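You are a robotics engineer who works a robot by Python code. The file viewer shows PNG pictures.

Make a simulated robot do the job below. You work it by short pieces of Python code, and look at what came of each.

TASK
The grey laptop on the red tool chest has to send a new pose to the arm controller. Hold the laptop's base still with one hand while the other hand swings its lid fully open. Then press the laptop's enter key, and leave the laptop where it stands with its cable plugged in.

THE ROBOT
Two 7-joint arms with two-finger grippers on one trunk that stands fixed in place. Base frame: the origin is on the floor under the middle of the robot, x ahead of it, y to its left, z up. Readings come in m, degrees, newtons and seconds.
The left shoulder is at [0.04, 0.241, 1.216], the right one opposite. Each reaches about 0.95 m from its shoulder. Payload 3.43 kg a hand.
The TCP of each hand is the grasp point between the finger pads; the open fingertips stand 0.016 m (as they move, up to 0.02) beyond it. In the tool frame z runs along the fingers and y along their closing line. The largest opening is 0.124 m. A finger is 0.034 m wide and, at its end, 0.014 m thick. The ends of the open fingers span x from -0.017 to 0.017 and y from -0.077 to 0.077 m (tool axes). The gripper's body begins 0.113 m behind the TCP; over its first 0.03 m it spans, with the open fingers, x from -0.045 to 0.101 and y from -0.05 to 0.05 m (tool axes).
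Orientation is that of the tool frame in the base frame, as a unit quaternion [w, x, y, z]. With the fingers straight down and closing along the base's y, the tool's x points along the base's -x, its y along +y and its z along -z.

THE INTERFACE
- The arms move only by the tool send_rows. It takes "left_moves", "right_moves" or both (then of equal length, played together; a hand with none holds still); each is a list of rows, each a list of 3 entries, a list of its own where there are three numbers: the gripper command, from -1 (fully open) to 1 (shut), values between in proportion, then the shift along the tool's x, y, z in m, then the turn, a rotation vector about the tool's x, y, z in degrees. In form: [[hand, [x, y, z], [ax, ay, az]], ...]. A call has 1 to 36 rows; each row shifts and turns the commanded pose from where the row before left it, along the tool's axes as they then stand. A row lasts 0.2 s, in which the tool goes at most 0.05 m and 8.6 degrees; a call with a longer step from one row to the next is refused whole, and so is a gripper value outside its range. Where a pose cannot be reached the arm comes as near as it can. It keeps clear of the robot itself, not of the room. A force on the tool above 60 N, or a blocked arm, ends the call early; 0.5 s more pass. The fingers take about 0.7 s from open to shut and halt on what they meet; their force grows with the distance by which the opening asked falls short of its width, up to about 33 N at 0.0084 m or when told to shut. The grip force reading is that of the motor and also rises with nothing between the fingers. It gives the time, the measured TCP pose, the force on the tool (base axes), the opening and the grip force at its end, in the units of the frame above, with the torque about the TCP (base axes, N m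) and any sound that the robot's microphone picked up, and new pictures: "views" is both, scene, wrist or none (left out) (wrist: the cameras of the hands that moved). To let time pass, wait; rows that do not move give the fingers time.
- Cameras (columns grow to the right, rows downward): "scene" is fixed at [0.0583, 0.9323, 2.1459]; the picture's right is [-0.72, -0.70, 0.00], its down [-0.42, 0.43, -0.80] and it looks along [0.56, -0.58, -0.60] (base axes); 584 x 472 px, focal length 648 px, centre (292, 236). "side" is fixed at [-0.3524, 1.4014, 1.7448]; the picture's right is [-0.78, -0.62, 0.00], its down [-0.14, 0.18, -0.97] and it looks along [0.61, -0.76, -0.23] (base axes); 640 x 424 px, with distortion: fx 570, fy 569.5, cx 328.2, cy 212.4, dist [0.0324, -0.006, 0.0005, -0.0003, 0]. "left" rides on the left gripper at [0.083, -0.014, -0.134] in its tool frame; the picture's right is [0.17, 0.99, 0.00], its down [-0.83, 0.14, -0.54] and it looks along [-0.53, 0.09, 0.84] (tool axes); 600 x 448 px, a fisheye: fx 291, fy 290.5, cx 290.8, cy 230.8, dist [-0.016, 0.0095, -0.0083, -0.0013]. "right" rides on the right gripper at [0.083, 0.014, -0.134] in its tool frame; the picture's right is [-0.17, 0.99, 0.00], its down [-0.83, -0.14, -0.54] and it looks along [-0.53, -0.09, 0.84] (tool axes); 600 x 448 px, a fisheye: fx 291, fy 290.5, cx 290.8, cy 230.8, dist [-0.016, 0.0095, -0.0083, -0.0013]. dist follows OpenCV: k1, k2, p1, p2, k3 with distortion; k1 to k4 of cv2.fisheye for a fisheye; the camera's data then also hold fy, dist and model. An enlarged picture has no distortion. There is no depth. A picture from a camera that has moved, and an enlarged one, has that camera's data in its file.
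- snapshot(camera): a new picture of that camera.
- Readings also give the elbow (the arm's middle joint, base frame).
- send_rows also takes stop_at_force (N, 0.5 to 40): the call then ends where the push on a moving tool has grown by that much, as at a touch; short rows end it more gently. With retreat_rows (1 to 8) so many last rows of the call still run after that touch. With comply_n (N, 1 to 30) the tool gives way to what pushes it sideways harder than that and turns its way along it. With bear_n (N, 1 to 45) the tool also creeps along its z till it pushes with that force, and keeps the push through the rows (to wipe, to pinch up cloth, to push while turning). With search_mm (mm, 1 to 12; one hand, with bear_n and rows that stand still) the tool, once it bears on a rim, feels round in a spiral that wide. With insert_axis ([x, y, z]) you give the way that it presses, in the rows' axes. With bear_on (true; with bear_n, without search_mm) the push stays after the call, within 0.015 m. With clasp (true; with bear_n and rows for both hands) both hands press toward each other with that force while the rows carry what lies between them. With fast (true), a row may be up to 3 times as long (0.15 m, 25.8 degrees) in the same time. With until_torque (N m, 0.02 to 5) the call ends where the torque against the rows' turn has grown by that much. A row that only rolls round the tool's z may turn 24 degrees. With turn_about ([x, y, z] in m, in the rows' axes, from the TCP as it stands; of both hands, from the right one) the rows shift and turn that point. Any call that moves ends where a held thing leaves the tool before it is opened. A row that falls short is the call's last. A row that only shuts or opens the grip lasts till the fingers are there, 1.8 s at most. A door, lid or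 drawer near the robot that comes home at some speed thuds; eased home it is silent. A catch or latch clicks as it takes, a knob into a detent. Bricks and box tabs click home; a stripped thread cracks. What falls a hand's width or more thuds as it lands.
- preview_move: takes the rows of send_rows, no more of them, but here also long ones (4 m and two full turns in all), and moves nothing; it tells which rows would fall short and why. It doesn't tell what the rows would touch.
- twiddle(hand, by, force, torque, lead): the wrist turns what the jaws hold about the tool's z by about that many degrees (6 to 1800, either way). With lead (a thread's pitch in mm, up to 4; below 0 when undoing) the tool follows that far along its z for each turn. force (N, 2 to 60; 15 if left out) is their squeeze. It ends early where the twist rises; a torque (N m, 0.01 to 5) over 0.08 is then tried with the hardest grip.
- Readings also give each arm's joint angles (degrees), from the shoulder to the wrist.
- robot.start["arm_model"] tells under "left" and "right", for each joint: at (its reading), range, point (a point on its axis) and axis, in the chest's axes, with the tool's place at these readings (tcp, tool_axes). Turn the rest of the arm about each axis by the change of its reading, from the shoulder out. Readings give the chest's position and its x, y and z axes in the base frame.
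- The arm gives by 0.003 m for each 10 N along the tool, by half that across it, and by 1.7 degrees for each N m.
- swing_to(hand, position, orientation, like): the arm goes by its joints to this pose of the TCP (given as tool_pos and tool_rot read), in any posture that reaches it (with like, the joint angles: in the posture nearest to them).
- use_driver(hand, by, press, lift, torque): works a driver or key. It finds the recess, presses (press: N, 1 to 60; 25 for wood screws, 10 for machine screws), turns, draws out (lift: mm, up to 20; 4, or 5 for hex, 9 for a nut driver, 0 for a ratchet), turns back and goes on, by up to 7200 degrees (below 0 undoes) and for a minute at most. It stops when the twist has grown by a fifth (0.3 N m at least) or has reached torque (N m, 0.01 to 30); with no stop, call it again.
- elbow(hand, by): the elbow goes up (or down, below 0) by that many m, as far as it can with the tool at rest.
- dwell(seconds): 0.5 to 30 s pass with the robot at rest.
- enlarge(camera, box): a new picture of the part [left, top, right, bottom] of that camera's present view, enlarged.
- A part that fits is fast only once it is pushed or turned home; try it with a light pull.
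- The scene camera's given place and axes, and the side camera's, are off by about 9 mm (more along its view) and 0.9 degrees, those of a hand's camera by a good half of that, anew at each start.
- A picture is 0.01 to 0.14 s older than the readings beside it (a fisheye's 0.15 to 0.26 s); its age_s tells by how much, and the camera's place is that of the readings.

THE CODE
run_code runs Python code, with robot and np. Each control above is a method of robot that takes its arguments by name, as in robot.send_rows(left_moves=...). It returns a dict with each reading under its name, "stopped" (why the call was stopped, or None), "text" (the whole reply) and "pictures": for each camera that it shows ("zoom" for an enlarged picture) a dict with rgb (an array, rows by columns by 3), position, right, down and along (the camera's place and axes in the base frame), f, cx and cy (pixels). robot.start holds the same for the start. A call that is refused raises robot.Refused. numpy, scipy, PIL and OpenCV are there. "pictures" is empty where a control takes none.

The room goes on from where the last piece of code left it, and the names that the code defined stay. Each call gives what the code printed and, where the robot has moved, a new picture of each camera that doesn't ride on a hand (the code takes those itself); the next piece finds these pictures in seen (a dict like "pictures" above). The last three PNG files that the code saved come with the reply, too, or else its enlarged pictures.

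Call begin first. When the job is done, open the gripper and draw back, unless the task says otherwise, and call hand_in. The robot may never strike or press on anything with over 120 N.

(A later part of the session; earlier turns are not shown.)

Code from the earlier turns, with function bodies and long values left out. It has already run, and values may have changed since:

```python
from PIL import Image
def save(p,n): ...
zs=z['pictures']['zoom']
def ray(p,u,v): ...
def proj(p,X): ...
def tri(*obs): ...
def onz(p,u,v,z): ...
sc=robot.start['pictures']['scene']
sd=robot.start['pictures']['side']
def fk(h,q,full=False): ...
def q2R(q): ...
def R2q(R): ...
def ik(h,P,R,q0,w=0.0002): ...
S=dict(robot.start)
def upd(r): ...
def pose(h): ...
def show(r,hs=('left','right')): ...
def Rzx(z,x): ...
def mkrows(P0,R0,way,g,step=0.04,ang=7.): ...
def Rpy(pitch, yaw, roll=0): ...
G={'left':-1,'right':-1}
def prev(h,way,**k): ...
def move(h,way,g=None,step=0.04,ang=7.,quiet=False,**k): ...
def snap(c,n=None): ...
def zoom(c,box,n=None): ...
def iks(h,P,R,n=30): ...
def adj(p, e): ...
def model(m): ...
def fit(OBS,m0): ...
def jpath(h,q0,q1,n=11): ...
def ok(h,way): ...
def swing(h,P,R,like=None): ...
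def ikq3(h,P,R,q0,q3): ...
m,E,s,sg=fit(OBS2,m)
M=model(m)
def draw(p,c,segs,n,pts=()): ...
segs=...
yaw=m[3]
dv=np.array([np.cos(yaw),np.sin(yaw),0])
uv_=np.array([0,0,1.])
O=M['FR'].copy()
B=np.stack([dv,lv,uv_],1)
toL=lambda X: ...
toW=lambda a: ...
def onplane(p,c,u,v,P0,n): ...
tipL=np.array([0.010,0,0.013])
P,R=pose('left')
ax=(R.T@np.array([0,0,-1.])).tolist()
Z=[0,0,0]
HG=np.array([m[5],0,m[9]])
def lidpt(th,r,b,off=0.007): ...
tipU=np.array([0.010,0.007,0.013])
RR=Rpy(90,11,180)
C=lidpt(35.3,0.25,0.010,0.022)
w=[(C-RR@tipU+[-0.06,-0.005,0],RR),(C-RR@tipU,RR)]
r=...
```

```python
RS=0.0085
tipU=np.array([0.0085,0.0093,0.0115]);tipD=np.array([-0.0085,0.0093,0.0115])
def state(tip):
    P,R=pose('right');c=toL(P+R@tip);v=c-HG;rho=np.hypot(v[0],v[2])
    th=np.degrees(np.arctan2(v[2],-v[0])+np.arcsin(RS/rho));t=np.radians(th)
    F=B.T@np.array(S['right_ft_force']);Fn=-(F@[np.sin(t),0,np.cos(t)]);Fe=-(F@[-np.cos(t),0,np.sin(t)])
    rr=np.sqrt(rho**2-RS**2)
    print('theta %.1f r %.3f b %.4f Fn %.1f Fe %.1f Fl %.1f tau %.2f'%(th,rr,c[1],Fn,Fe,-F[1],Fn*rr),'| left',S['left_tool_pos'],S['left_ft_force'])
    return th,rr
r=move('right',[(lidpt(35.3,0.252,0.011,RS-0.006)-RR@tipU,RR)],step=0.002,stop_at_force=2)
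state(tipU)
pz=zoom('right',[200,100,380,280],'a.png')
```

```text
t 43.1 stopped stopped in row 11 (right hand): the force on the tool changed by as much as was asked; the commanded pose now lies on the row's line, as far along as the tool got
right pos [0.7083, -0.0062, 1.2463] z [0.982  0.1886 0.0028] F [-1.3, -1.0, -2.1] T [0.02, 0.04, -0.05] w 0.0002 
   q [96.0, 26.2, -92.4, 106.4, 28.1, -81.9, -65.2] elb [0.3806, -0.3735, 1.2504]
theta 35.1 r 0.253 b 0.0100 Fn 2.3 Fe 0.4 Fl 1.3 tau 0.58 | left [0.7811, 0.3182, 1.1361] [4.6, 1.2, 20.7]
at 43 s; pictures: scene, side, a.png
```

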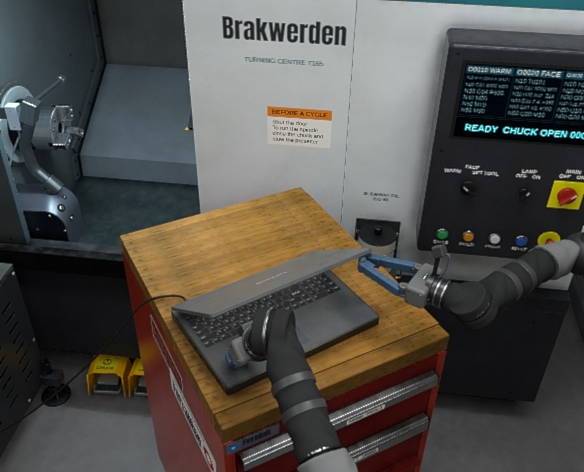

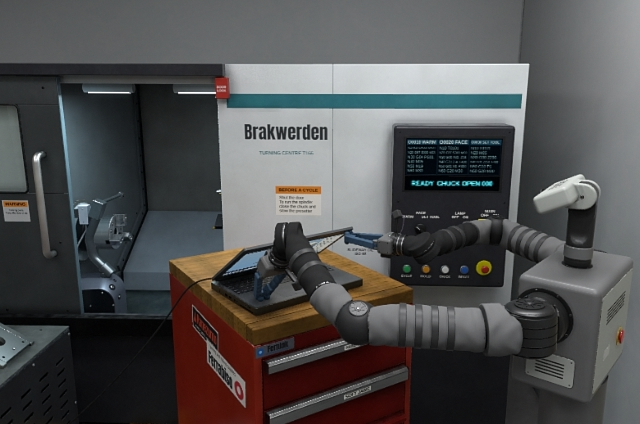

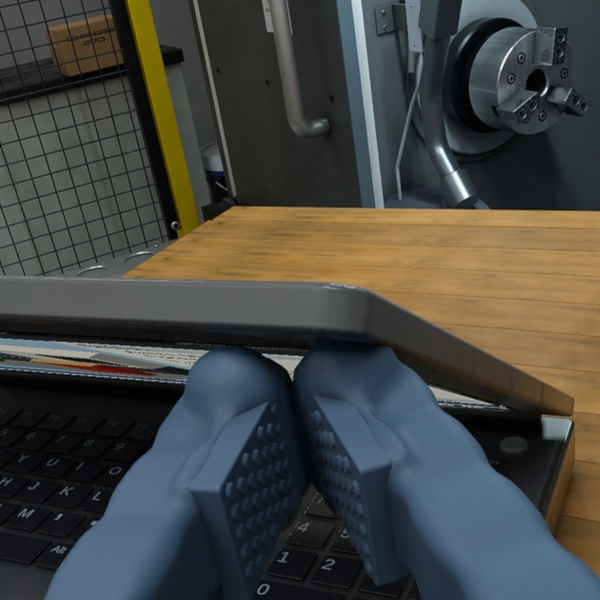

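```python
def arc(th0,th1,r0,R,tip,b=0.011,dth=1.0,roll=True):
    n=max(1,int(round(abs(th1-th0)/dth)))
    return [(lidpt(t,r0-(RS*np.radians(t-th0) if roll else 0),b,RS)-R@tip,R) for t in np.linspace(th0,th1,n+1)[1:]]
r=move('right',arc(35.1,55,0.253,RR,tipU),stop_at_force=12)
th,rr=state(tipU)
snap('right','a.png');pz=zoom('right',[200,100,380,280],'b.png')
```

```text
t 47.5 stopped None
right pos [0.7661, -0.0195, 1.3055] z [ 0.9815  0.1914 -0.0023] F [-6.1, -0.7, -2.5] T [0.01, -0.06, 0.0] w 0.0002 
   q [101.5, 24.5, -91.3, 93.4, 31.3, -68.1, -74.5] elb [0.3777, -0.3665, 1.286]
theta 54.3 r 0.249 b 0.0105 Fn 6.1 Fe -1.3 Fl 2.1 tau 1.53 | left [0.781, 0.3182, 1.1361] [4.6, 1.8, 20.2]
at 47 s; pictures: scene, side, a.png, b.png
```

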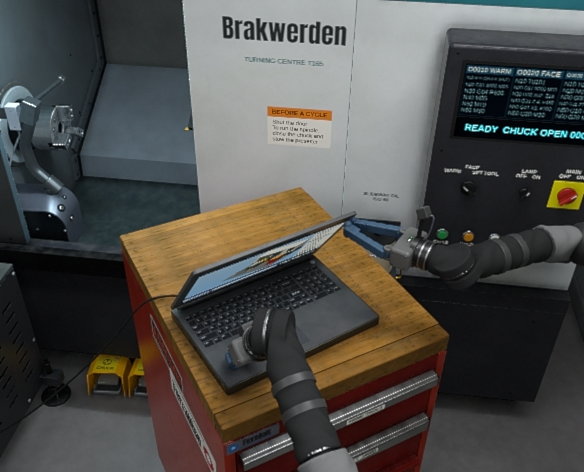

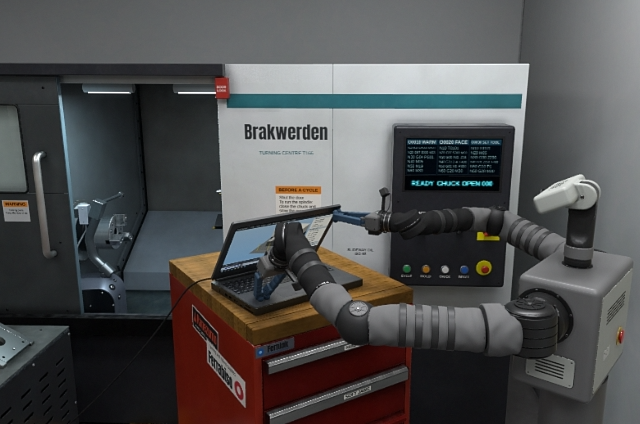

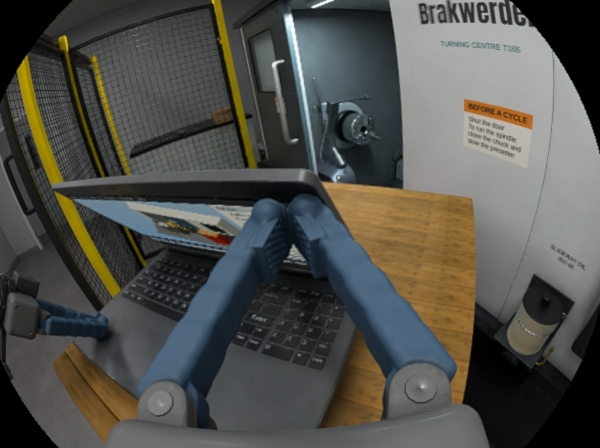

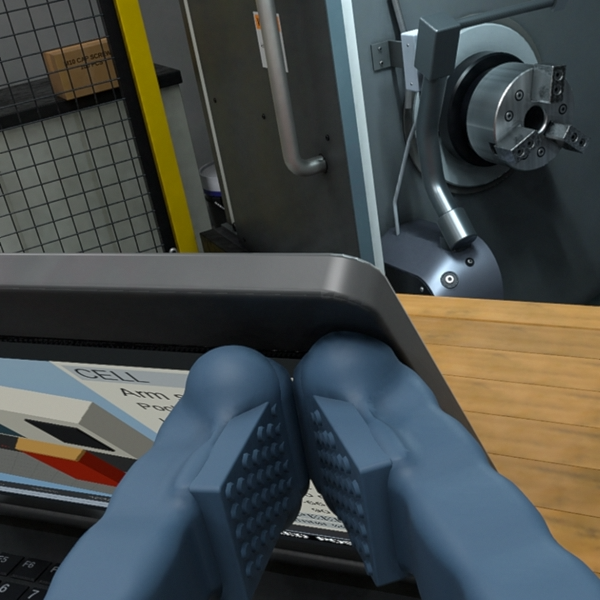

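```python
way=arc(54.3,92,0.249,RR,tipU)
if ok('right',way[2::3]):
    r=move('right',way,stop_at_force=10)
    th,rr=state(tipU)
    snap('right','a.png');pz=zoom('right',[200,100,380,280],'b.png')
```

```text
every row is in reach
t 56.1 stopped None
right pos [0.9162, -0.0529, 1.3546] z [ 0.9804  0.197  -0.0076] F [-3.0, 1.4, -1.8] T [0.05, 0.05, 0.02] w 0.0002 
   q [104.9, 9.8, -96.6, 46.6, 36.6, -30.9, -99.2] elb [0.396, -0.2715, 1.3083]
theta 92.3 r 0.246 b 0.0129 Fn 3.2 Fe 1.9 Fl -0.7 tau 0.78 | left [0.781, 0.3181, 1.1361] [4.7, 1.3, 20.3]
at 56 s; pictures: scene, side, a.png, b.png
```

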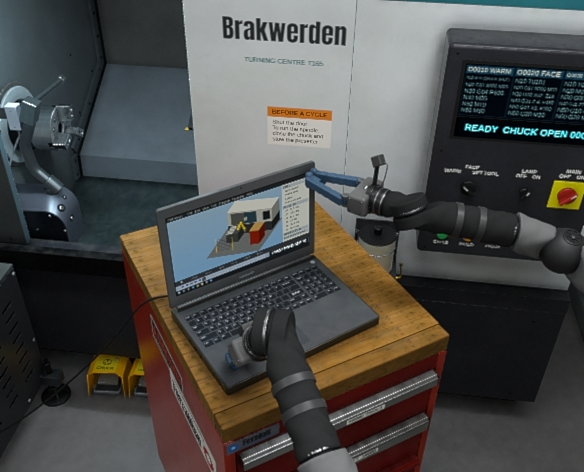

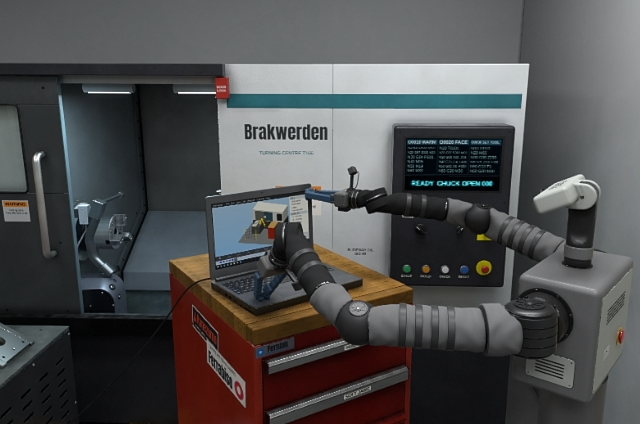

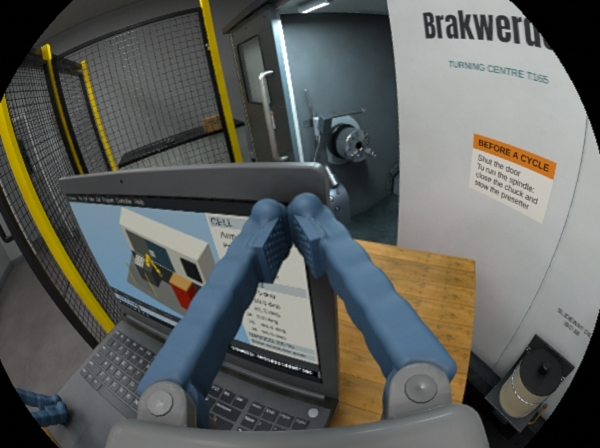

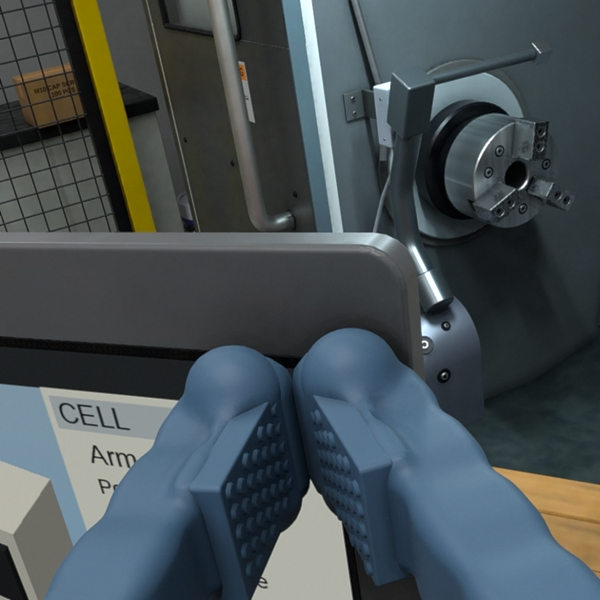

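```python
P,R=pose('right')
r=move('right',[(P-0.02*dv,RR)],step=0.005)
SH=np.array([0.04-0.002,-0.2413-0.002,1.216])
def Rstraight(C,dyaw=0,dp=0):
    v=C-SH;return Rpy(90+np.degrees(np.arcsin(v[2]/np.linalg.norm(v)))+dp,np.degrees(np.arctan2(v[1],v[0]))+dyaw,180)
for rr in (0.2,0.16,0.13,0.11,0.09,0.08,0.07,0.06,0.05,0.04):
    print(rr,[(t,round(float(np.linalg.norm(lidpt(t,rr,0.009,RS)-SH)),3)) for t in (100,110,120,130,135,140,150,180)])
P,R=pose('right')
for D in (0.92,0.93,0.935,0.94,0.945,0.95):
    v=np.array([0.98,0.19,-0.02]);v/=np.linalg.norm(v)
    X=SH+v*D;print(D,end=' ');ok('right',[(SH+v*0.89,Rstraight(X)),(X,Rstraight(X))])
pz=zoom('right',[150,170,370,390],'a.png')
zoom('scene',[150,150,390,340],'b.png')
```

```text
t 58.0 stopped None
right pos [0.8984, -0.0494, 1.353] z [0.9828 0.1845 0.0029] F [-1.0, -0.2, 0.7] T [-0.01, 0.01, -0.02] w 0.0002 
   q [105.1, 12.6, -95.9, 54.4, 33.0, -37.0, -92.4] elb [0.3907, -0.2919, 1.3072]
0.2 [(100, 0.936), (110, 0.967), (120, 0.995), (130, 1.021), (135, 1.033), (140, 1.044), (150, 1.063), (180, 1.096)]
0.16 [(100, 0.927), (110, 0.951), (120, 0.975), (130, 0.996), (135, 1.006), (140, 1.015), (150, 1.031), (180, 1.058)]
0.13 [(100, 0.921), (110, 0.941), (120, 0.96), (130, 0.978), (135, 0.986), (140, 0.993), (150, 1.007), (180, 1.031)]
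0.11 [(100, 0.917), (110, 0.934), (120, 0.951), (130, 0.966), (135, 0.973), (140, 0.98), (150, 0.991), (180, 1.012)]
0.09 [(100, 0.914), (110, 0.928), (120, 0.942), (130, 0.954), (135, 0.96), (140, 0.966), (150, 0.976), (180, 0.994)]
0.08 [(100, 0.912), (110, 0.925), (120, 0.937), (130, 0.949), (135, 0.954), (140, 0.959), (150, 0.968), (180, 0.985)]
0.07 [(100, 0.911), (110, 0.922), (120, 0.933), (130, 0.943), (135, 0.948), (140, 0.952), (150, 0.96), (180, 0.975)]
0.06 [(100, 0.91), (110, 0.919), (120, 0.929), (130, 0.938), (135, 0.942), (140, 0.946), (150, 0.953), (180, 0.966)]
0.05 [(100, 0.909), (110, 0.917), (120, 0.925), (130, 0.932), (135, 0.936), (140, 0.939), (150, 0.945), (180, 0.957)]
0.04 [(100, 0.908), (110, 0.914), (120, 0.921), (130, 0.927), (135, 0.93), (140, 0.933), (150, 0.938), (180, 0.948)]
0.92 every row is in reach
0.93 every row is in reach
0.935 every row is in reach
0.94 every row is in reach
0.945 every row is in reach
0.95 right hand would fall short: row 3 (row 3: the arm is stretched; short by 0.004 m and 0.0 degrees; no clear posture reaches the last pose from here)
at 58 s; pictures: scene, side, a.png, b.png
```

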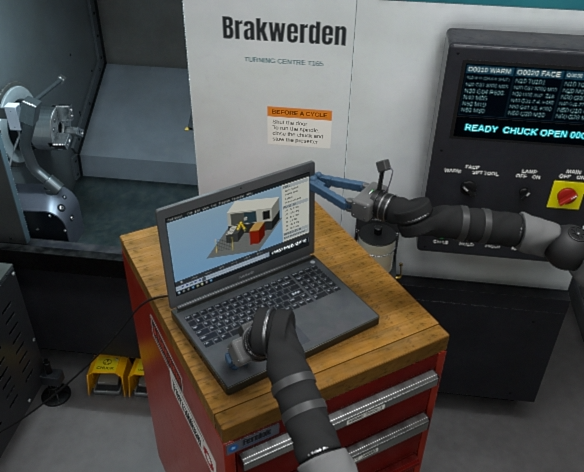

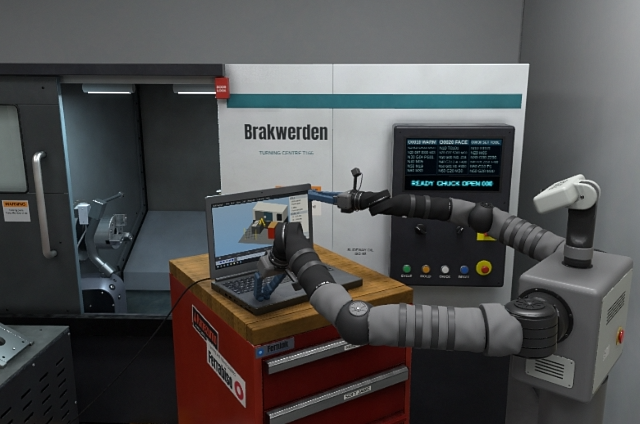

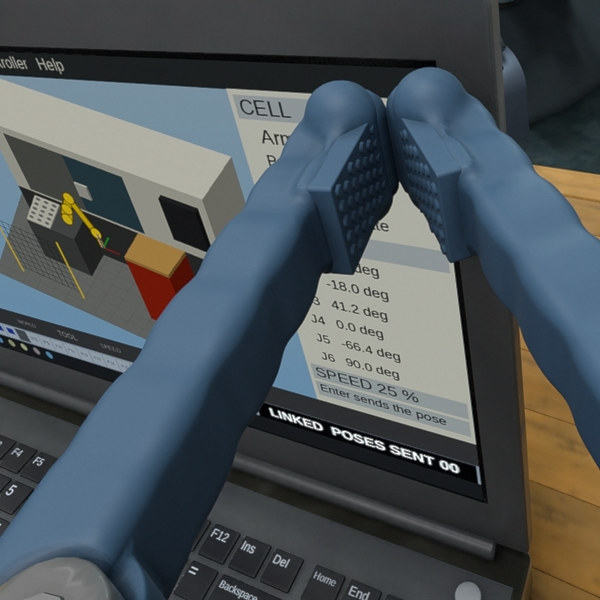

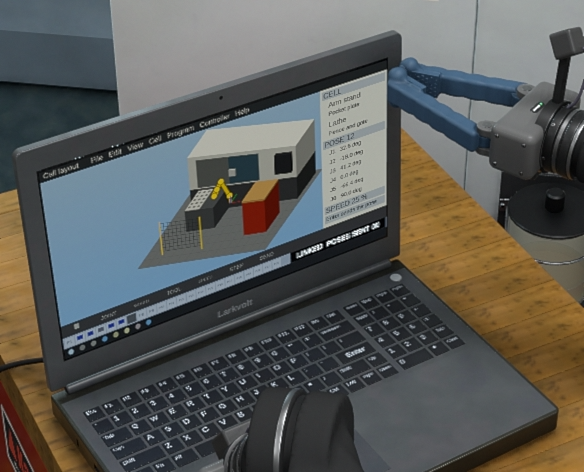

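```python
R2=Rpy(91,10.5,180)
w=[(lidpt(92.3,0.15,0.009,RS+0.012)-R2@tipD,R2)]
if ok('right',w):
    r=move('right',w,step=0.02);state(tipD)
    r=move('right',[(lidpt(92.3,0.15,0.009,RS-0.005)-R2@tipD,R2)],step=0.002,stop_at_force=2.5)
    th,rr=state(tipD)
    zoom('right',[200,140,400,340],'a.png')
    way=arc(th,112,0.15,R2,tipD,b=0.009)
    if ok('right',way[2::3]):
        r=move('right',way,stop_at_force=10)
        th,rr=state(tipD)
        snap('right','b.png')
```

```text
every row is in reach
t 59.2 stopped None
right pos [0.9016, -0.0523, 1.2754] z [0.9827 0.1845 0.017 ] F [0.6, -0.1, -0.5] T [0.01, 0.0, 0.01] w 0.0002 
   q [96.4, 14.7, -92.8, 58.6, 17.5, -38.7, -82.7] elb [0.398, -0.3034, 1.2575]
theta 88.3 r 0.151 b 0.0100 Fn -0.6 Fe 0.5 Fl -0.0 tau -0.09 | left [0.781, 0.3181, 1.1361] [4.2, 1.1, 21.2]
t 61.3 stopped stopped in row 8 (right hand): the force on the tool changed by as much as was asked; the commanded pose now lies on the row's line, as far along as the tool got
right pos [0.9121, -0.0545, 1.2746] z [0.9835 0.1803 0.0169] F [-0.3, 0.2, -0.4] T [-0.03, 0.0, 0.0] w 0.0002 
   q [96.3, 13.3, -93.2, 54.7, 16.9, -35.8, -83.5] elb [0.4014, -0.2935, 1.2549]
theta 92.4 r 0.150 b 0.0102 Fn 0.3 Fe 0.4 Fl -0.1 tau 0.05 | left [0.781, 0.3181, 1.1361] [4.2, 1.4, 20.1]
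every row is in reach
t 65.7 stopped None
right pos [0.9589, -0.066, 1.2655] z [0.9822 0.1872 0.017 ] F [-3.3, 1.4, 1.1] T [0.02, 0.06, 0.01] w 0.0002 
   q [95.4, 3.2, -96.3, 29.6, 15.0, -18.0, -88.5] elb [0.4074, -0.2339, 1.2477]
theta 111.4 r 0.148 b 0.0099 Fn 3.7 Fe 0.3 Fl -0.6 tau 0.55 | left [0.781, 0.3181, 1.1361] [4.7, 0.5, 18.5]
at 66 s; pictures: scene, side, a.png, b.png
```

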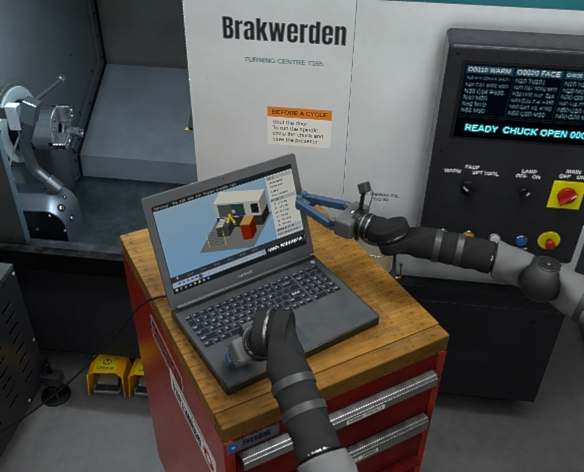

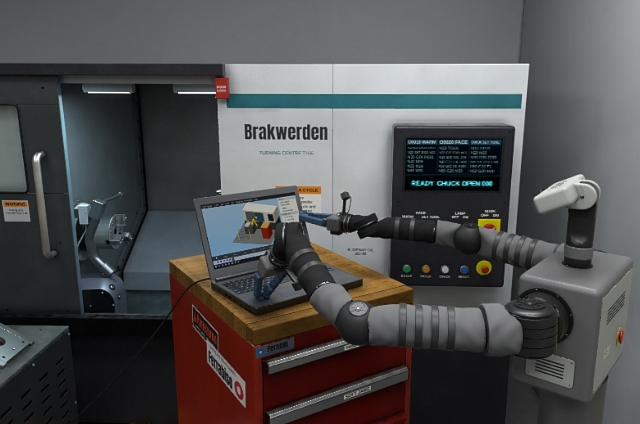

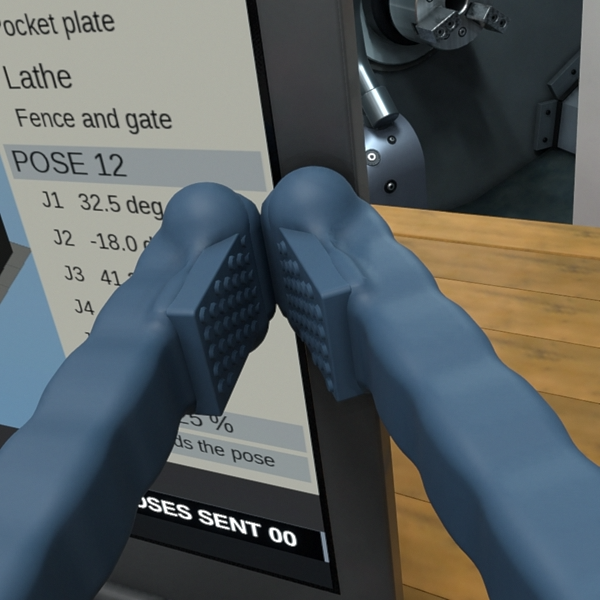

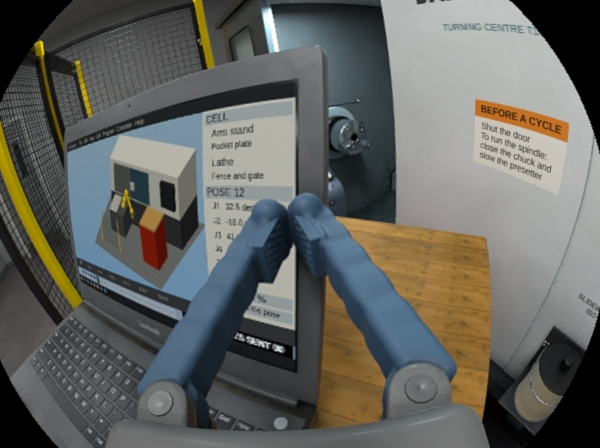

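```python
R3=Rpy(89,10.5,180)
w=[(lidpt(111.4,0.148,0.009,RS+0.012)-R2@tipD,R2),(lidpt(111.4,0.095,0.009,RS+0.010)-R3@tipD,R3)]
if ok('right',w):
    r=move('right',w,step=0.012);state(tipD)
    r=move('right',[(lidpt(111.4,0.095,0.009,RS-0.005)-R3@tipD,R3)],step=0.002,stop_at_force=2.5)
    th,rr=state(tipD)
    way=arc(th,127,0.095,R3,tipD,b=0.009,dth=0.75)
    if ok('right',way[2::3]):
        r=move('right',way,stop_at_force=11)
        th,rr=state(tipD)
        snap('right','b.png');print(r['text'][-400:])
```

```text
every row is in reach
t 67.5 stopped None
right pos [0.9309, -0.0629, 1.2179] z [ 0.9835  0.1802 -0.0127] F [-0.3, 0.9, -0.1] T [0.0, 0.0, 0.04] w 0.0002 
   q [91.5, 10.8, -92.4, 47.5, 10.9, -30.4, -82.6] elb [0.4068, -0.2789, 1.2242]
theta 106.0 r 0.094 b 0.0063 Fn 0.5 Fe 0.2 Fl -0.8 tau 0.04 | left [0.781, 0.3181, 1.1361] [3.1, 1.4, 20.9]
t 69.3 stopped stopped in row 7 (right hand): the force on the tool changed by as much as was asked; the commanded pose now lies on the row's line, as far along as the tool got
right pos [0.939, -0.0625, 1.2166] z [ 0.9835  0.1802 -0.0155] F [-0.2, -0.2, 0.0] T [0.02, 0.03, 0.01] w 0.0002 
   q [91.3, 9.1, -92.6, 43.6, 10.1, -27.9, -82.9] elb [0.4079, -0.2687, 1.2241]
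theta 110.7 r 0.095 b 0.0085 Fn 0.1 Fe 0.1 Fl 0.2 tau 0.01 | left [0.781, 0.3181, 1.1361] [3.9, 2.2, 21.0]
every row is in reach
t 74.1 stopped None
right pos [0.9608, -0.0663, 1.206] z [ 0.9832  0.1817 -0.0201] F [-5.4, -0.5, 1.5] T [-0.03, 0.07, -0.03] w 0.0002 
   q [90.6, 2.6, -94.1, 28.3, 7.5, -17.6, -84.7] elb [0.4083, -0.2263, 1.2196]
theta 125.7 r 0.093 b 0.0099 Fn 5.0 Fe 1.8 Fl 1.7 tau 0.47 | left [0.7809, 0.3181, 1.1361] [3.3, 1.6, 20.0]
-5.4, -0.5, 1.5]
right_torque: [-0.03, 0.07, -0.03]
right_width: 0.0002
right_gripper_force: 29.8
right_joint angles: [90.6, 2.6, -94.1, 28.3, 7.5, -17.6, -84.7]
right_elbow: [0.4083, -0.2263, 1.2196]
right joints allow a turn about the tool's z of: [360.0, -140.0]
chest position: [-0.0014, -0.0002, 1.2158]
chest axes: [[1.0, 0.0, 0.001], [0.0, 1.0, 0.0003], [-0.001, -0.0003, 1.0]]
stops so far: 1
at 74 s; pictures: scene, side, b.png
```

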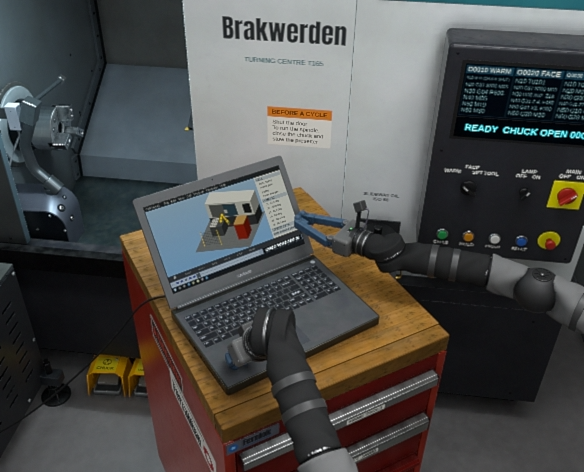

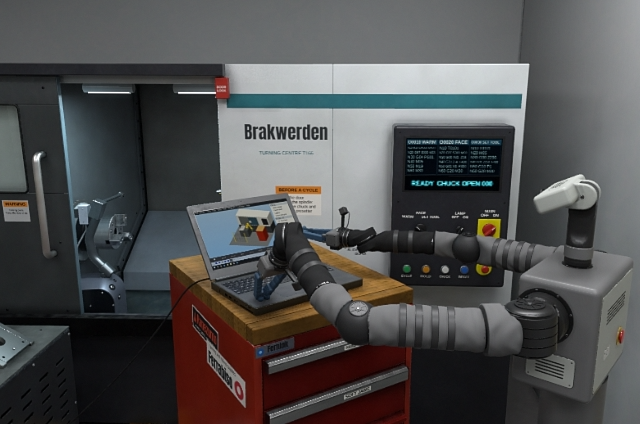

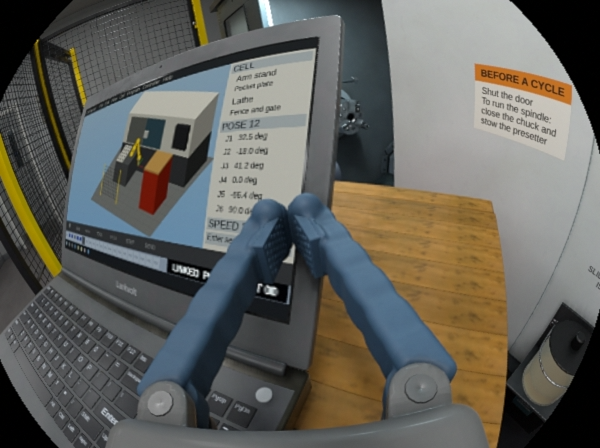

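```python
R4=Rpy(87,10.5,180)
w=[(lidpt(125.7,0.093,0.009,RS+0.010)-R3@tipD,R3),(lidpt(125.7,0.07,0.0095,RS+0.008)-R4@tipD,R4)]
if ok('right',w):
    r=move('right',w,step=0.008);state(tipD)
    r=move('right',[(lidpt(125.7,0.07,0.009,RS-0.005)-R4@tipD,R4)],step=0.002,stop_at_force=2.5)
    th,rr=state(tipD)
    way=arc(th,142,0.07,R4,tipD,b=0.009,dth=0.75)
    if ok('right',way[2::3]):
        r=move('right',way,stop_at_force=12)
        th,rr=state(tipD)
        snap('right','b.png');print(r['text'][-400:])
        zoom('side',[170,180,430,330],'a.png')
```

```text
every row is in reach
t 75.6 stopped None
right pos [0.9424, -0.0632, 1.1912] z [ 0.9828  0.1774 -0.0507] F [0.1, -0.3, -0.5] T [0.01, 0.02, 0.01] w 0.0002 
   q [90.2, 8.1, -93.6, 41.3, 11.9, -26.5, -84.2] elb [0.406, -0.2612, 1.2156]
theta 120.4 r 0.071 b 0.0085 Fn -0.4 Fe 0.3 Fl 0.3 tau -0.03 | left [0.781, 0.3181, 1.1361] [2.8, 2.9, 21.0]
t 77.1 stopped stopped in row 5 (right hand): the force on the tool changed by as much as was asked; the commanded pose now lies on the row's line, as far along as the tool got
right pos [0.9463, -0.0634, 1.1872] z [ 0.9813  0.187  -0.0457] F [-0.5, -1.0, 1.7] T [-0.02, 0.0, 0.0] w 0.0002 
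   q [89.7, 7.1, -93.6, 38.7, 9.6, -24.0, -84.1] elb [0.4095, -0.2553, 1.213]
theta 124.8 r 0.069 b 0.0093 Fn 1.2 Fe -1.3 Fl 1.1 tau 0.08 | left [0.781, 0.3181, 1.1361] [3.3, 2.1, 20.5]
every row is in reach
t 81.1 stopped stopped in row 17 (right hand): the force on the tool changed by as much as was asked; the commanded pose now lies on the row's line, as far along as the tool got
right pos [0.9546, -0.0652, 1.1821] z [ 0.9828  0.1758 -0.057 ] F [-3.1, -0.5, 0.8] T [0.0, 0.03, -0.02] w 0.0002 
   q [89.7, 4.7, -94.8, 33.4, 11.3, -21.2, -85.7] elb [0.4088, -0.2392, 1.2121]
theta 132.9 r 0.069 b 0.0093 Fn 2.7 Fe 1.4 Fl 1.2 tau 0.18 | left [0.7809, 0.3181, 1.1361] [3.9, 1.4, 21.3]
ht_elbow: [0.4088, -0.2392, 1.2121]
right joints allow a turn about the tool's z of: [360.0, -140.0]
chest position: [-0.0013, -0.0002, 1.2158]
chest axes: [[1.0, 0.0, 0.0009], [0.0, 1.0, 0.0003], [-0.0009, -0.0003, 1.0]]
stops so far: 1
stopped in row 17 (right hand): the force on the tool changed by as much as was asked; the commanded pose now lies on the row's line, as far along as the tool got
at 81 s; pictures: scene, side, b.png, a.png
```

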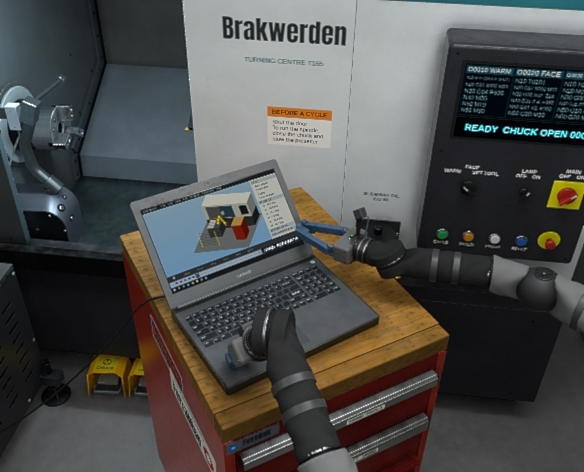

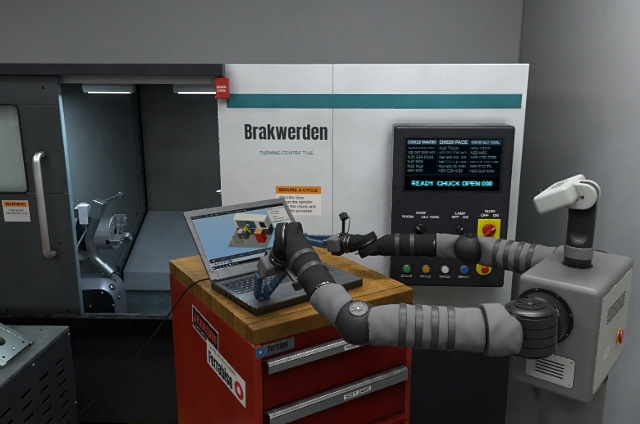

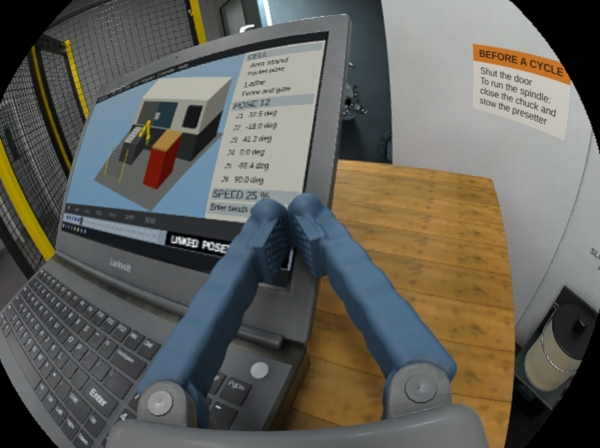

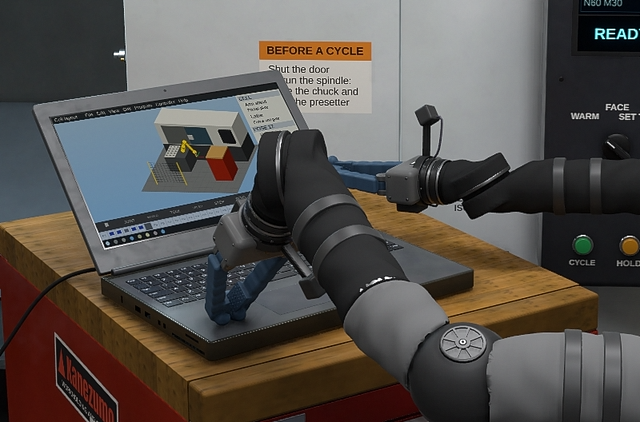

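```python
t=np.radians(133);nW=B@np.array([np.sin(t),0,np.cos(t)])
P,R=pose('right');d=(R.T@nW*0.0008).tolist()
for i in range(8):
    r=upd(robot.send_rows(right_moves=[[1,d,Z],[1,Z,Z],[1,Z,Z],[1,Z,Z]]))
    th,rr=state(tipD)
    if -np.array(r['right_ft_force'])@nW>15.5 or r['stopped']: break
lidA=zoom('scene',[110,140,390,400],'a.png')
```

```text
theta 133.0 r 0.069 b 0.0093 Fn 5.3 Fe 1.8 Fl 1.6 tau 0.36 | left [0.7809, 0.3181, 1.1361] [4.8, 1.7, 19.9]
theta 133.0 r 0.069 b 0.0093 Fn 4.4 Fe 1.8 Fl 0.4 tau 0.30 | left [0.7809, 0.3181, 1.1361] [4.5, 2.1, 20.6]
theta 133.1 r 0.069 b 0.0093 Fn 10.3 Fe 3.2 Fl 2.6 tau 0.71 | left [0.7809, 0.3181, 1.1361] [5.6, 1.0, 19.8]
theta 133.2 r 0.069 b 0.0094 Fn 12.1 Fe 3.8 Fl 2.4 tau 0.84 | left [0.7809, 0.318, 1.1361] [6.3, 1.5, 20.0]
theta 133.3 r 0.069 b 0.0095 Fn 13.2 Fe 3.0 Fl 1.6 tau 0.92 | left [0.7809, 0.318, 1.1361] [6.7, 1.4, 19.9]
theta 133.3 r 0.069 b 0.0094 Fn 13.5 Fe 3.4 Fl 1.9 tau 0.93 | left [0.7808, 0.318, 1.1361] [7.7, 1.1, 18.9]
theta 133.7 r 0.072 b 0.0091 Fn 13.4 Fe 2.8 Fl 1.2 tau 0.96 | left [0.7795, 0.3175, 1.1374] [5.3, -0.3, 19.8]
theta 133.7 r 0.072 b 0.0091 Fn 14.4 Fe 1.4 Fl 1.4 tau 1.03 | left [0.7795, 0.3175, 1.1374] [5.1, 0.4, 18.2]
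at 88 s; pictures: scene, side, a.png
```

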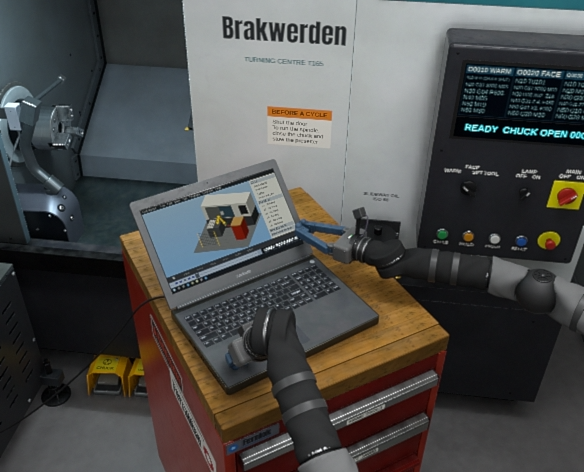

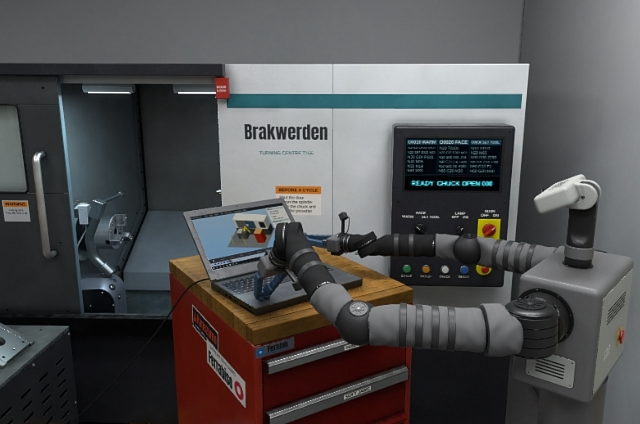

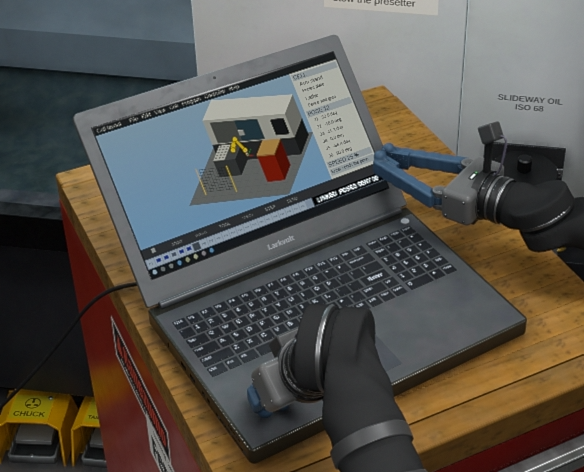

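```python
P,R=pose('right')
w=[(P-nW*0.012,R),(P-nW*0.012-0.03*R[:,2]+[0,0,0.02],R)]
r=move('right',w,step=0.004)
R5=Rpy(70,10,180)
w=[([0.74,0.0,1.27],R5)]
if ok('right',w):
    r=move('right',w,step=0.02);show(r,('left',))
    r3=snap('right','a.png')
    def seglid(th):
        a=lidpt(th,m[7],0,0);b=lidpt(th,m[7],m[4],0)
        return [(M[a_],M[b_]) for a_,b_ in[('FL','FR'),('FR','BR'),('FL','BL'),('FLb','FRb')]]+[(a,b),(a,lidpt(th,0,0,0)),(b,lidpt(th,0,m[4],0))]
    zs2=zoom('scene',[140,210,420,420]);
    a=zs['rgb'].astype(float).mean(2);b=zs2['rgb'].astype(float).mean(2)
    Image.fromarray(np.stack([a,b,b],2).clip(0,127).astype('uint8')*2).save('b.png')
    draw(zoom('scene',[110,140,390,400]),'scene',seglid(133),'c.png')
```

```text
t 91.3 stopped None
right pos [0.9214, -0.0706, 1.2085] z [ 0.9828  0.1759 -0.0567] F [-0.4, 0.0, 0.0] T [0.03, -0.01, -0.01] w 0.0002 
   q [92.1, 13.7, -93.6, 52.6, 16.5, -33.2, -85.0] elb [0.4039, -0.2984, 1.2274]
every row is in reach
t 94.0 stopped None
right pos [0.7413, 0.0009, 1.2707] z [ 0.9246  0.1666 -0.3426] F [0.3, 0.0, 0.0] T [0.0, 0.0, 0.01] w 0.0002 
   q [108.1, 20.9, -92.6, 91.2, 62.4, -74.9, -83.8] elb [0.3781, -0.3446, 1.3244]
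t 94.0 stopped None
left pos [0.7795, 0.3175, 1.1374] z [ 0.5735 -0.1383 -0.8075] F [2.5, 0.1, 20.6] T [0.04, 0.03, -0.01] w 0.0 
   q [86.7, 38.5, -61.5, 65.5, 97.2, -92.0, 37.0] elb [0.3434, 0.448, 1.2119]
at 94 s; pictures: scene, side, a.png, b.png, c.png
```

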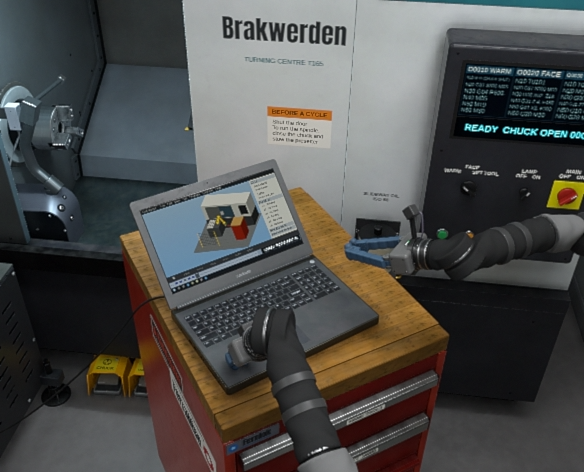

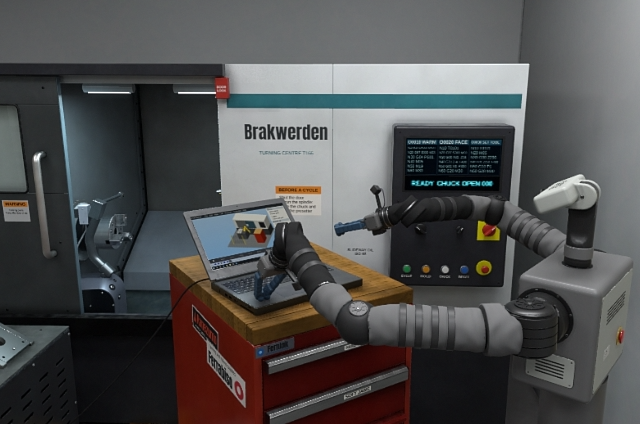

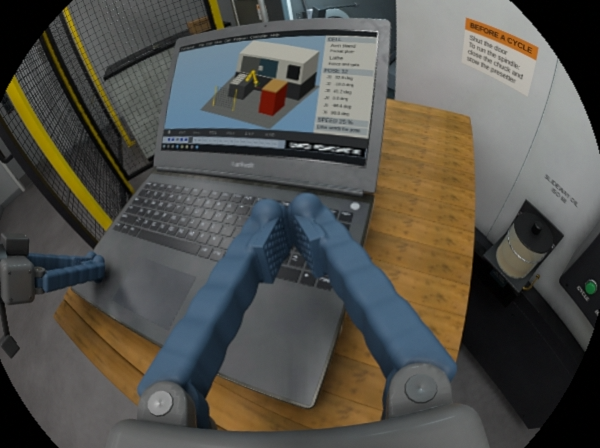

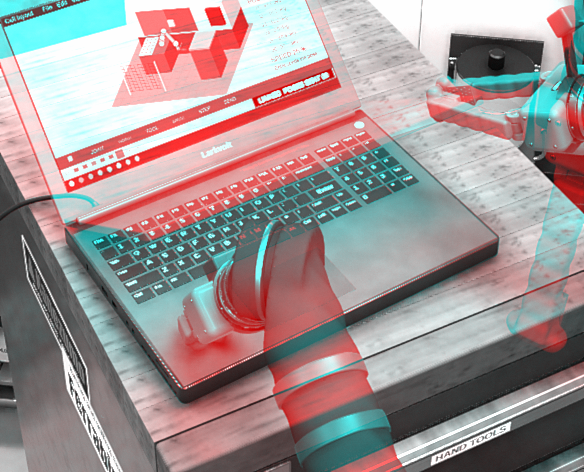

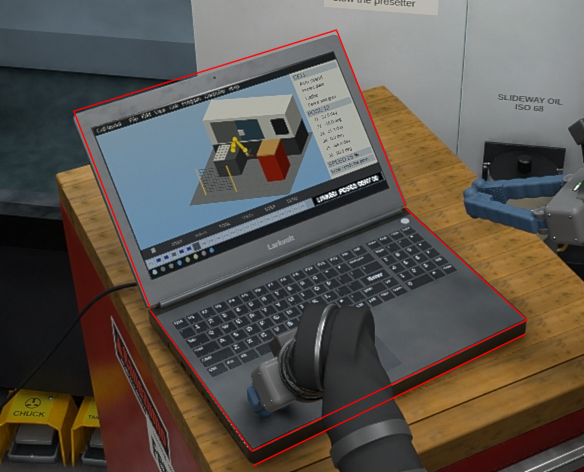

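```python
r=upd(robot.send_rows(right_moves=[[-1,Z,Z]]));G['right']=-1
r4=snap('right','a.png')
K0=toW([0.178,0.131,0.002]);c=proj(adj(r4,E['right']),K0)[0];print(c)
k1=zoom('right',[c[0]-50,c[1]-50,c[0]+50,c[1]+50],'b.png')
c=proj(adj(sc,E['scene']),K0)[0]
k2=zoom('scene',[c[0]-45,c[1]-40,c[0]+45,c[1]+33],'c.png')
```

```text
[263.3491 228.2541]
at 95 s; pictures: scene, side, a.png, b.png, c.png
```

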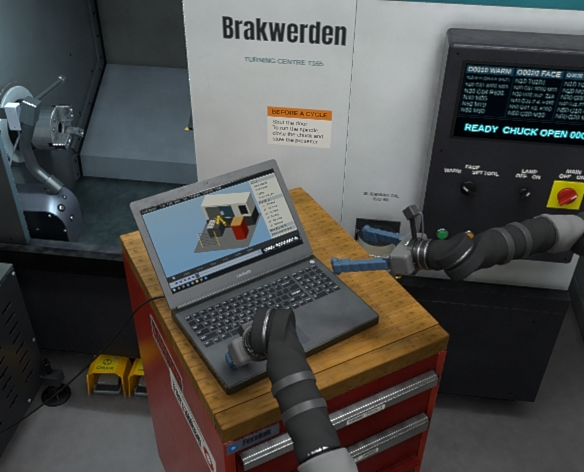

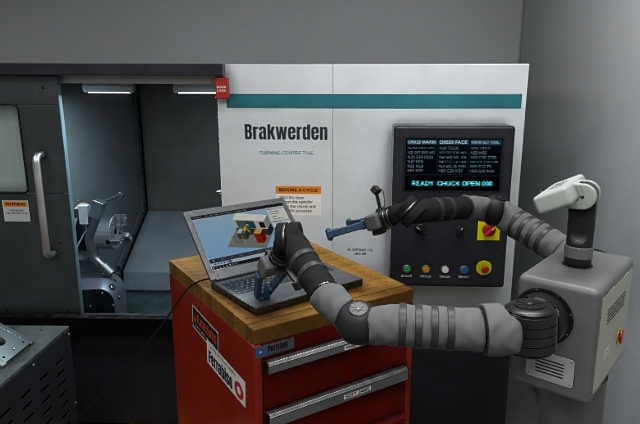

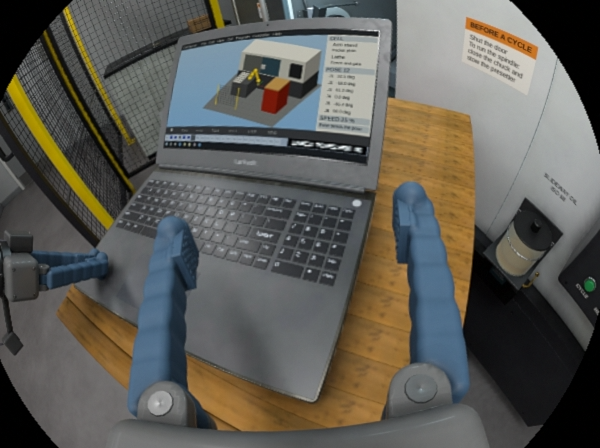

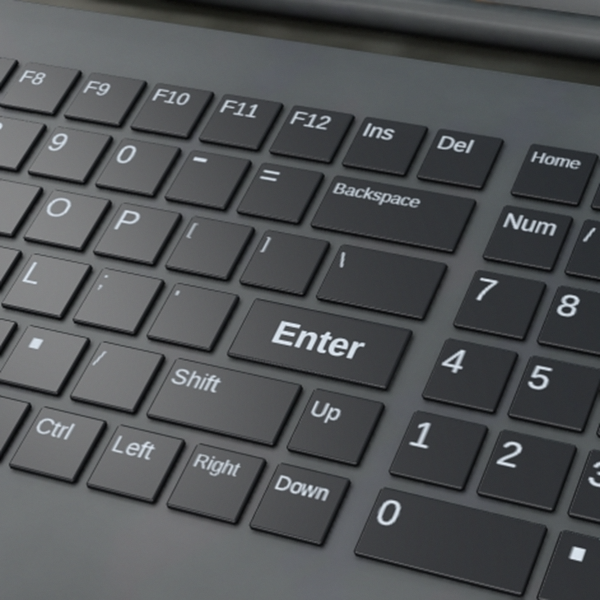

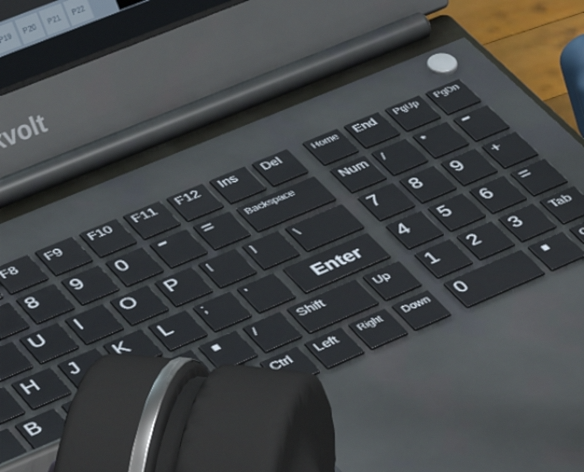

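```python
c1=[(257,298),(412,331),(389,389),(228,352)];c2=[(283,268),(366,233),(390,259),(305,293)]
for a,b in zip(c1,c2):
    X,e=tri((adj(k1,E['right']),*a),(adj(k2,E['scene']),*b))
    print(toL(X),e,toL(onplane(k1,'right',*a,toW([0,0,0.002]),uv_)),toL(onplane(k2,'scene',*b,toW([0,0,0.002]),uv_)))
print('FR',toL(onplane(r4,'right',317,402,O,uv_)))
for a,b in [((391,19),(274,159)),((177,35),(130,203))]:
    X,e=tri((adj(r4,E['right']),*a),(adj(sc,E['scene']),*b));v=toL(X)-HG;print('lid',toL(X),e,np.degrees(np.arctan2(v[2],-v[0])))
KC=np.mean([toL(onplane(k1,'right',*a,toW([0,0,0.002]),uv_)) for a in c1],0);print(KC)
RK=Rpy(40,np.degrees(yaw));tipK=np.array([0.0085,0,0.0115])
def keypose(h,da=0,db=0): return toW(KC+[da,db,RS+h])-RK@tipK
P,R=pose('left')
wl=[(P+[0,0,0.05],R),(keypose(0.05),RK),(keypose(0.03),RK)]
ok('left',wl+[(keypose(-0.004),RK)])
wr=[([0.74,-0.10,1.24],Rpy(72,35,180))]
ok('right',wr)
```

```text
[0.1726 0.1401 0.0073] [0.0003, 0.0003] [0.1764 0.1434 0.002 ] [0.1772 0.1369 0.002 ]
[0.1729 0.103  0.0065] [0.0001, 0.0001] [0.1759 0.1051 0.002 ] [0.1771 0.1001 0.002 ]
[0.1579 0.1027 0.0051] [0.0006, 0.0006] [0.1604 0.1044 0.002 ] [0.1601 0.1007 0.002 ]
[0.1575 0.1404 0.0067] [0.0006, 0.0006] [0.1609 0.1435 0.002 ] [0.1612 0.1376 0.002 ]
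FR [-0.0014  0.0003  0.    ]
lid [0.4544 0.0019 0.1958] [0.0005, 0.0005] 133.55580466441847
lid [0.446  0.3973 0.2053] [0.0021, 0.0021] 130.83283361993577
[0.1684 0.1241 0.002 ]
left hand would fall short: row 6 (row 6: the arm would meet the other arm; short by 0.02 m and 0.0 degrees; no clear posture reaches the last pose from here; it does with the tool turned by [-3.0, -15.0, 0.0] degrees about the base axes)
every row is in reach
at 95 s; pictures: scene, side
```

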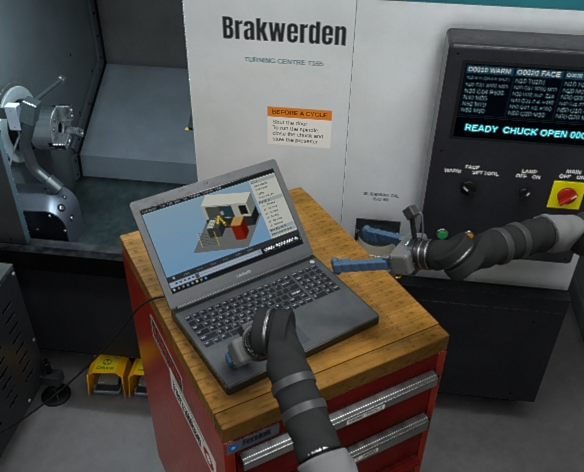

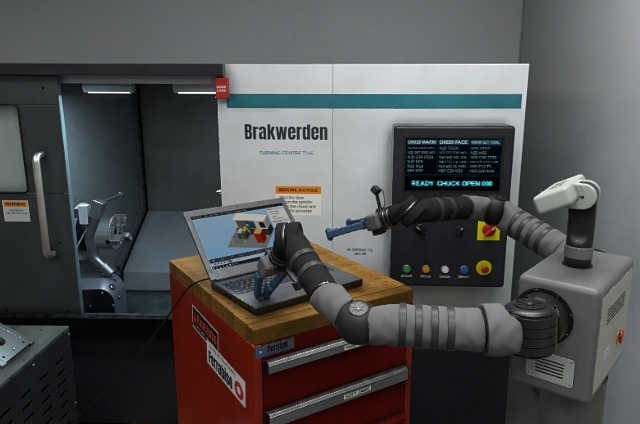

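```python
wr=[([0.76,-0.11,1.23],Rpy(75,45,180))]
if ok('right',wr):
    r=move('right',wr,step=0.025)
    KC=np.array([0.168,0.1225,0.002])
    P,R=pose('left')
    wl=[(P+[0,0,0.05],R),(keypose(0.05),RK),(keypose(0.025),RK)]
    if ok('left',wl+[(keypose(-0.004),RK)]):
        r=move('left',wl[:1],step=0.008)
        r=move('left',wl[1:],step=0.02)
        def views():
            P,R=pose('left');T=P+R@tipK;print('tip',toL(T)-KC-[0,0,RS])
            out=[]
            for c,n,hw in(('left','a.png',70),('right','b.png',40)):
                p=snap(c);u=proj(adj(p,E[c]),(T+toW(KC))/2)[0]
                z=zoom(c,[u[0]-hw,u[1]-hw,u[0]+hw,u[1]+hw]);out.append(z)
                draw(z,c,[],n,[P+R@(tipK+[0,s*0.0093,0]) for s in(1,-1)]+[toW(KC+[i*0.008,j*0.0193,0]) for i in(1,-1) for j in(1,-1)])
            return out
        v1=views();snap('right','c.png')
```

```text
every row is in reach
t 98.3 stopped None
right pos [0.7578, -0.1135, 1.2304] z [ 0.6862  0.6781 -0.2631] F [-0.6, -0.4, -0.1] T [0.02, 0.01, 0.0] w 0.1244 
   q [122.5, 37.0, -129.8, 84.8, 19.5, 11.1, -89.7] elb [0.3101, -0.4397, 1.3629]
every row is in reach
t 100.2 stopped None
left pos [0.7812, 0.3192, 1.1732] z [ 0.5621 -0.1337 -0.8162] F [0.9, 0.1, 0.0] T [-0.04, 0.01, 0.0] w 0.0 
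   q [91.0, 36.2, -61.1, 61.2, 100.2, -97.3, 37.2] elb [0.3505, 0.4356, 1.2362]
t 103.6 stopped None
left pos [0.8508, 0.0714, 1.1626] z [ 0.626  -0.1476 -0.7657] F [0.2, 0.3, -0.4] T [0.02, 0.0, -0.02] w 0.0 
   q [94.3, 3.7, -64.1, 35.1, 83.5, -82.6, 39.6] elb [0.4043, 0.2342, 1.2584]
tip [-0.0004 -0.0002  0.0256]
at 104 s; pictures: scene, side, a.png, b.png, c.png
```

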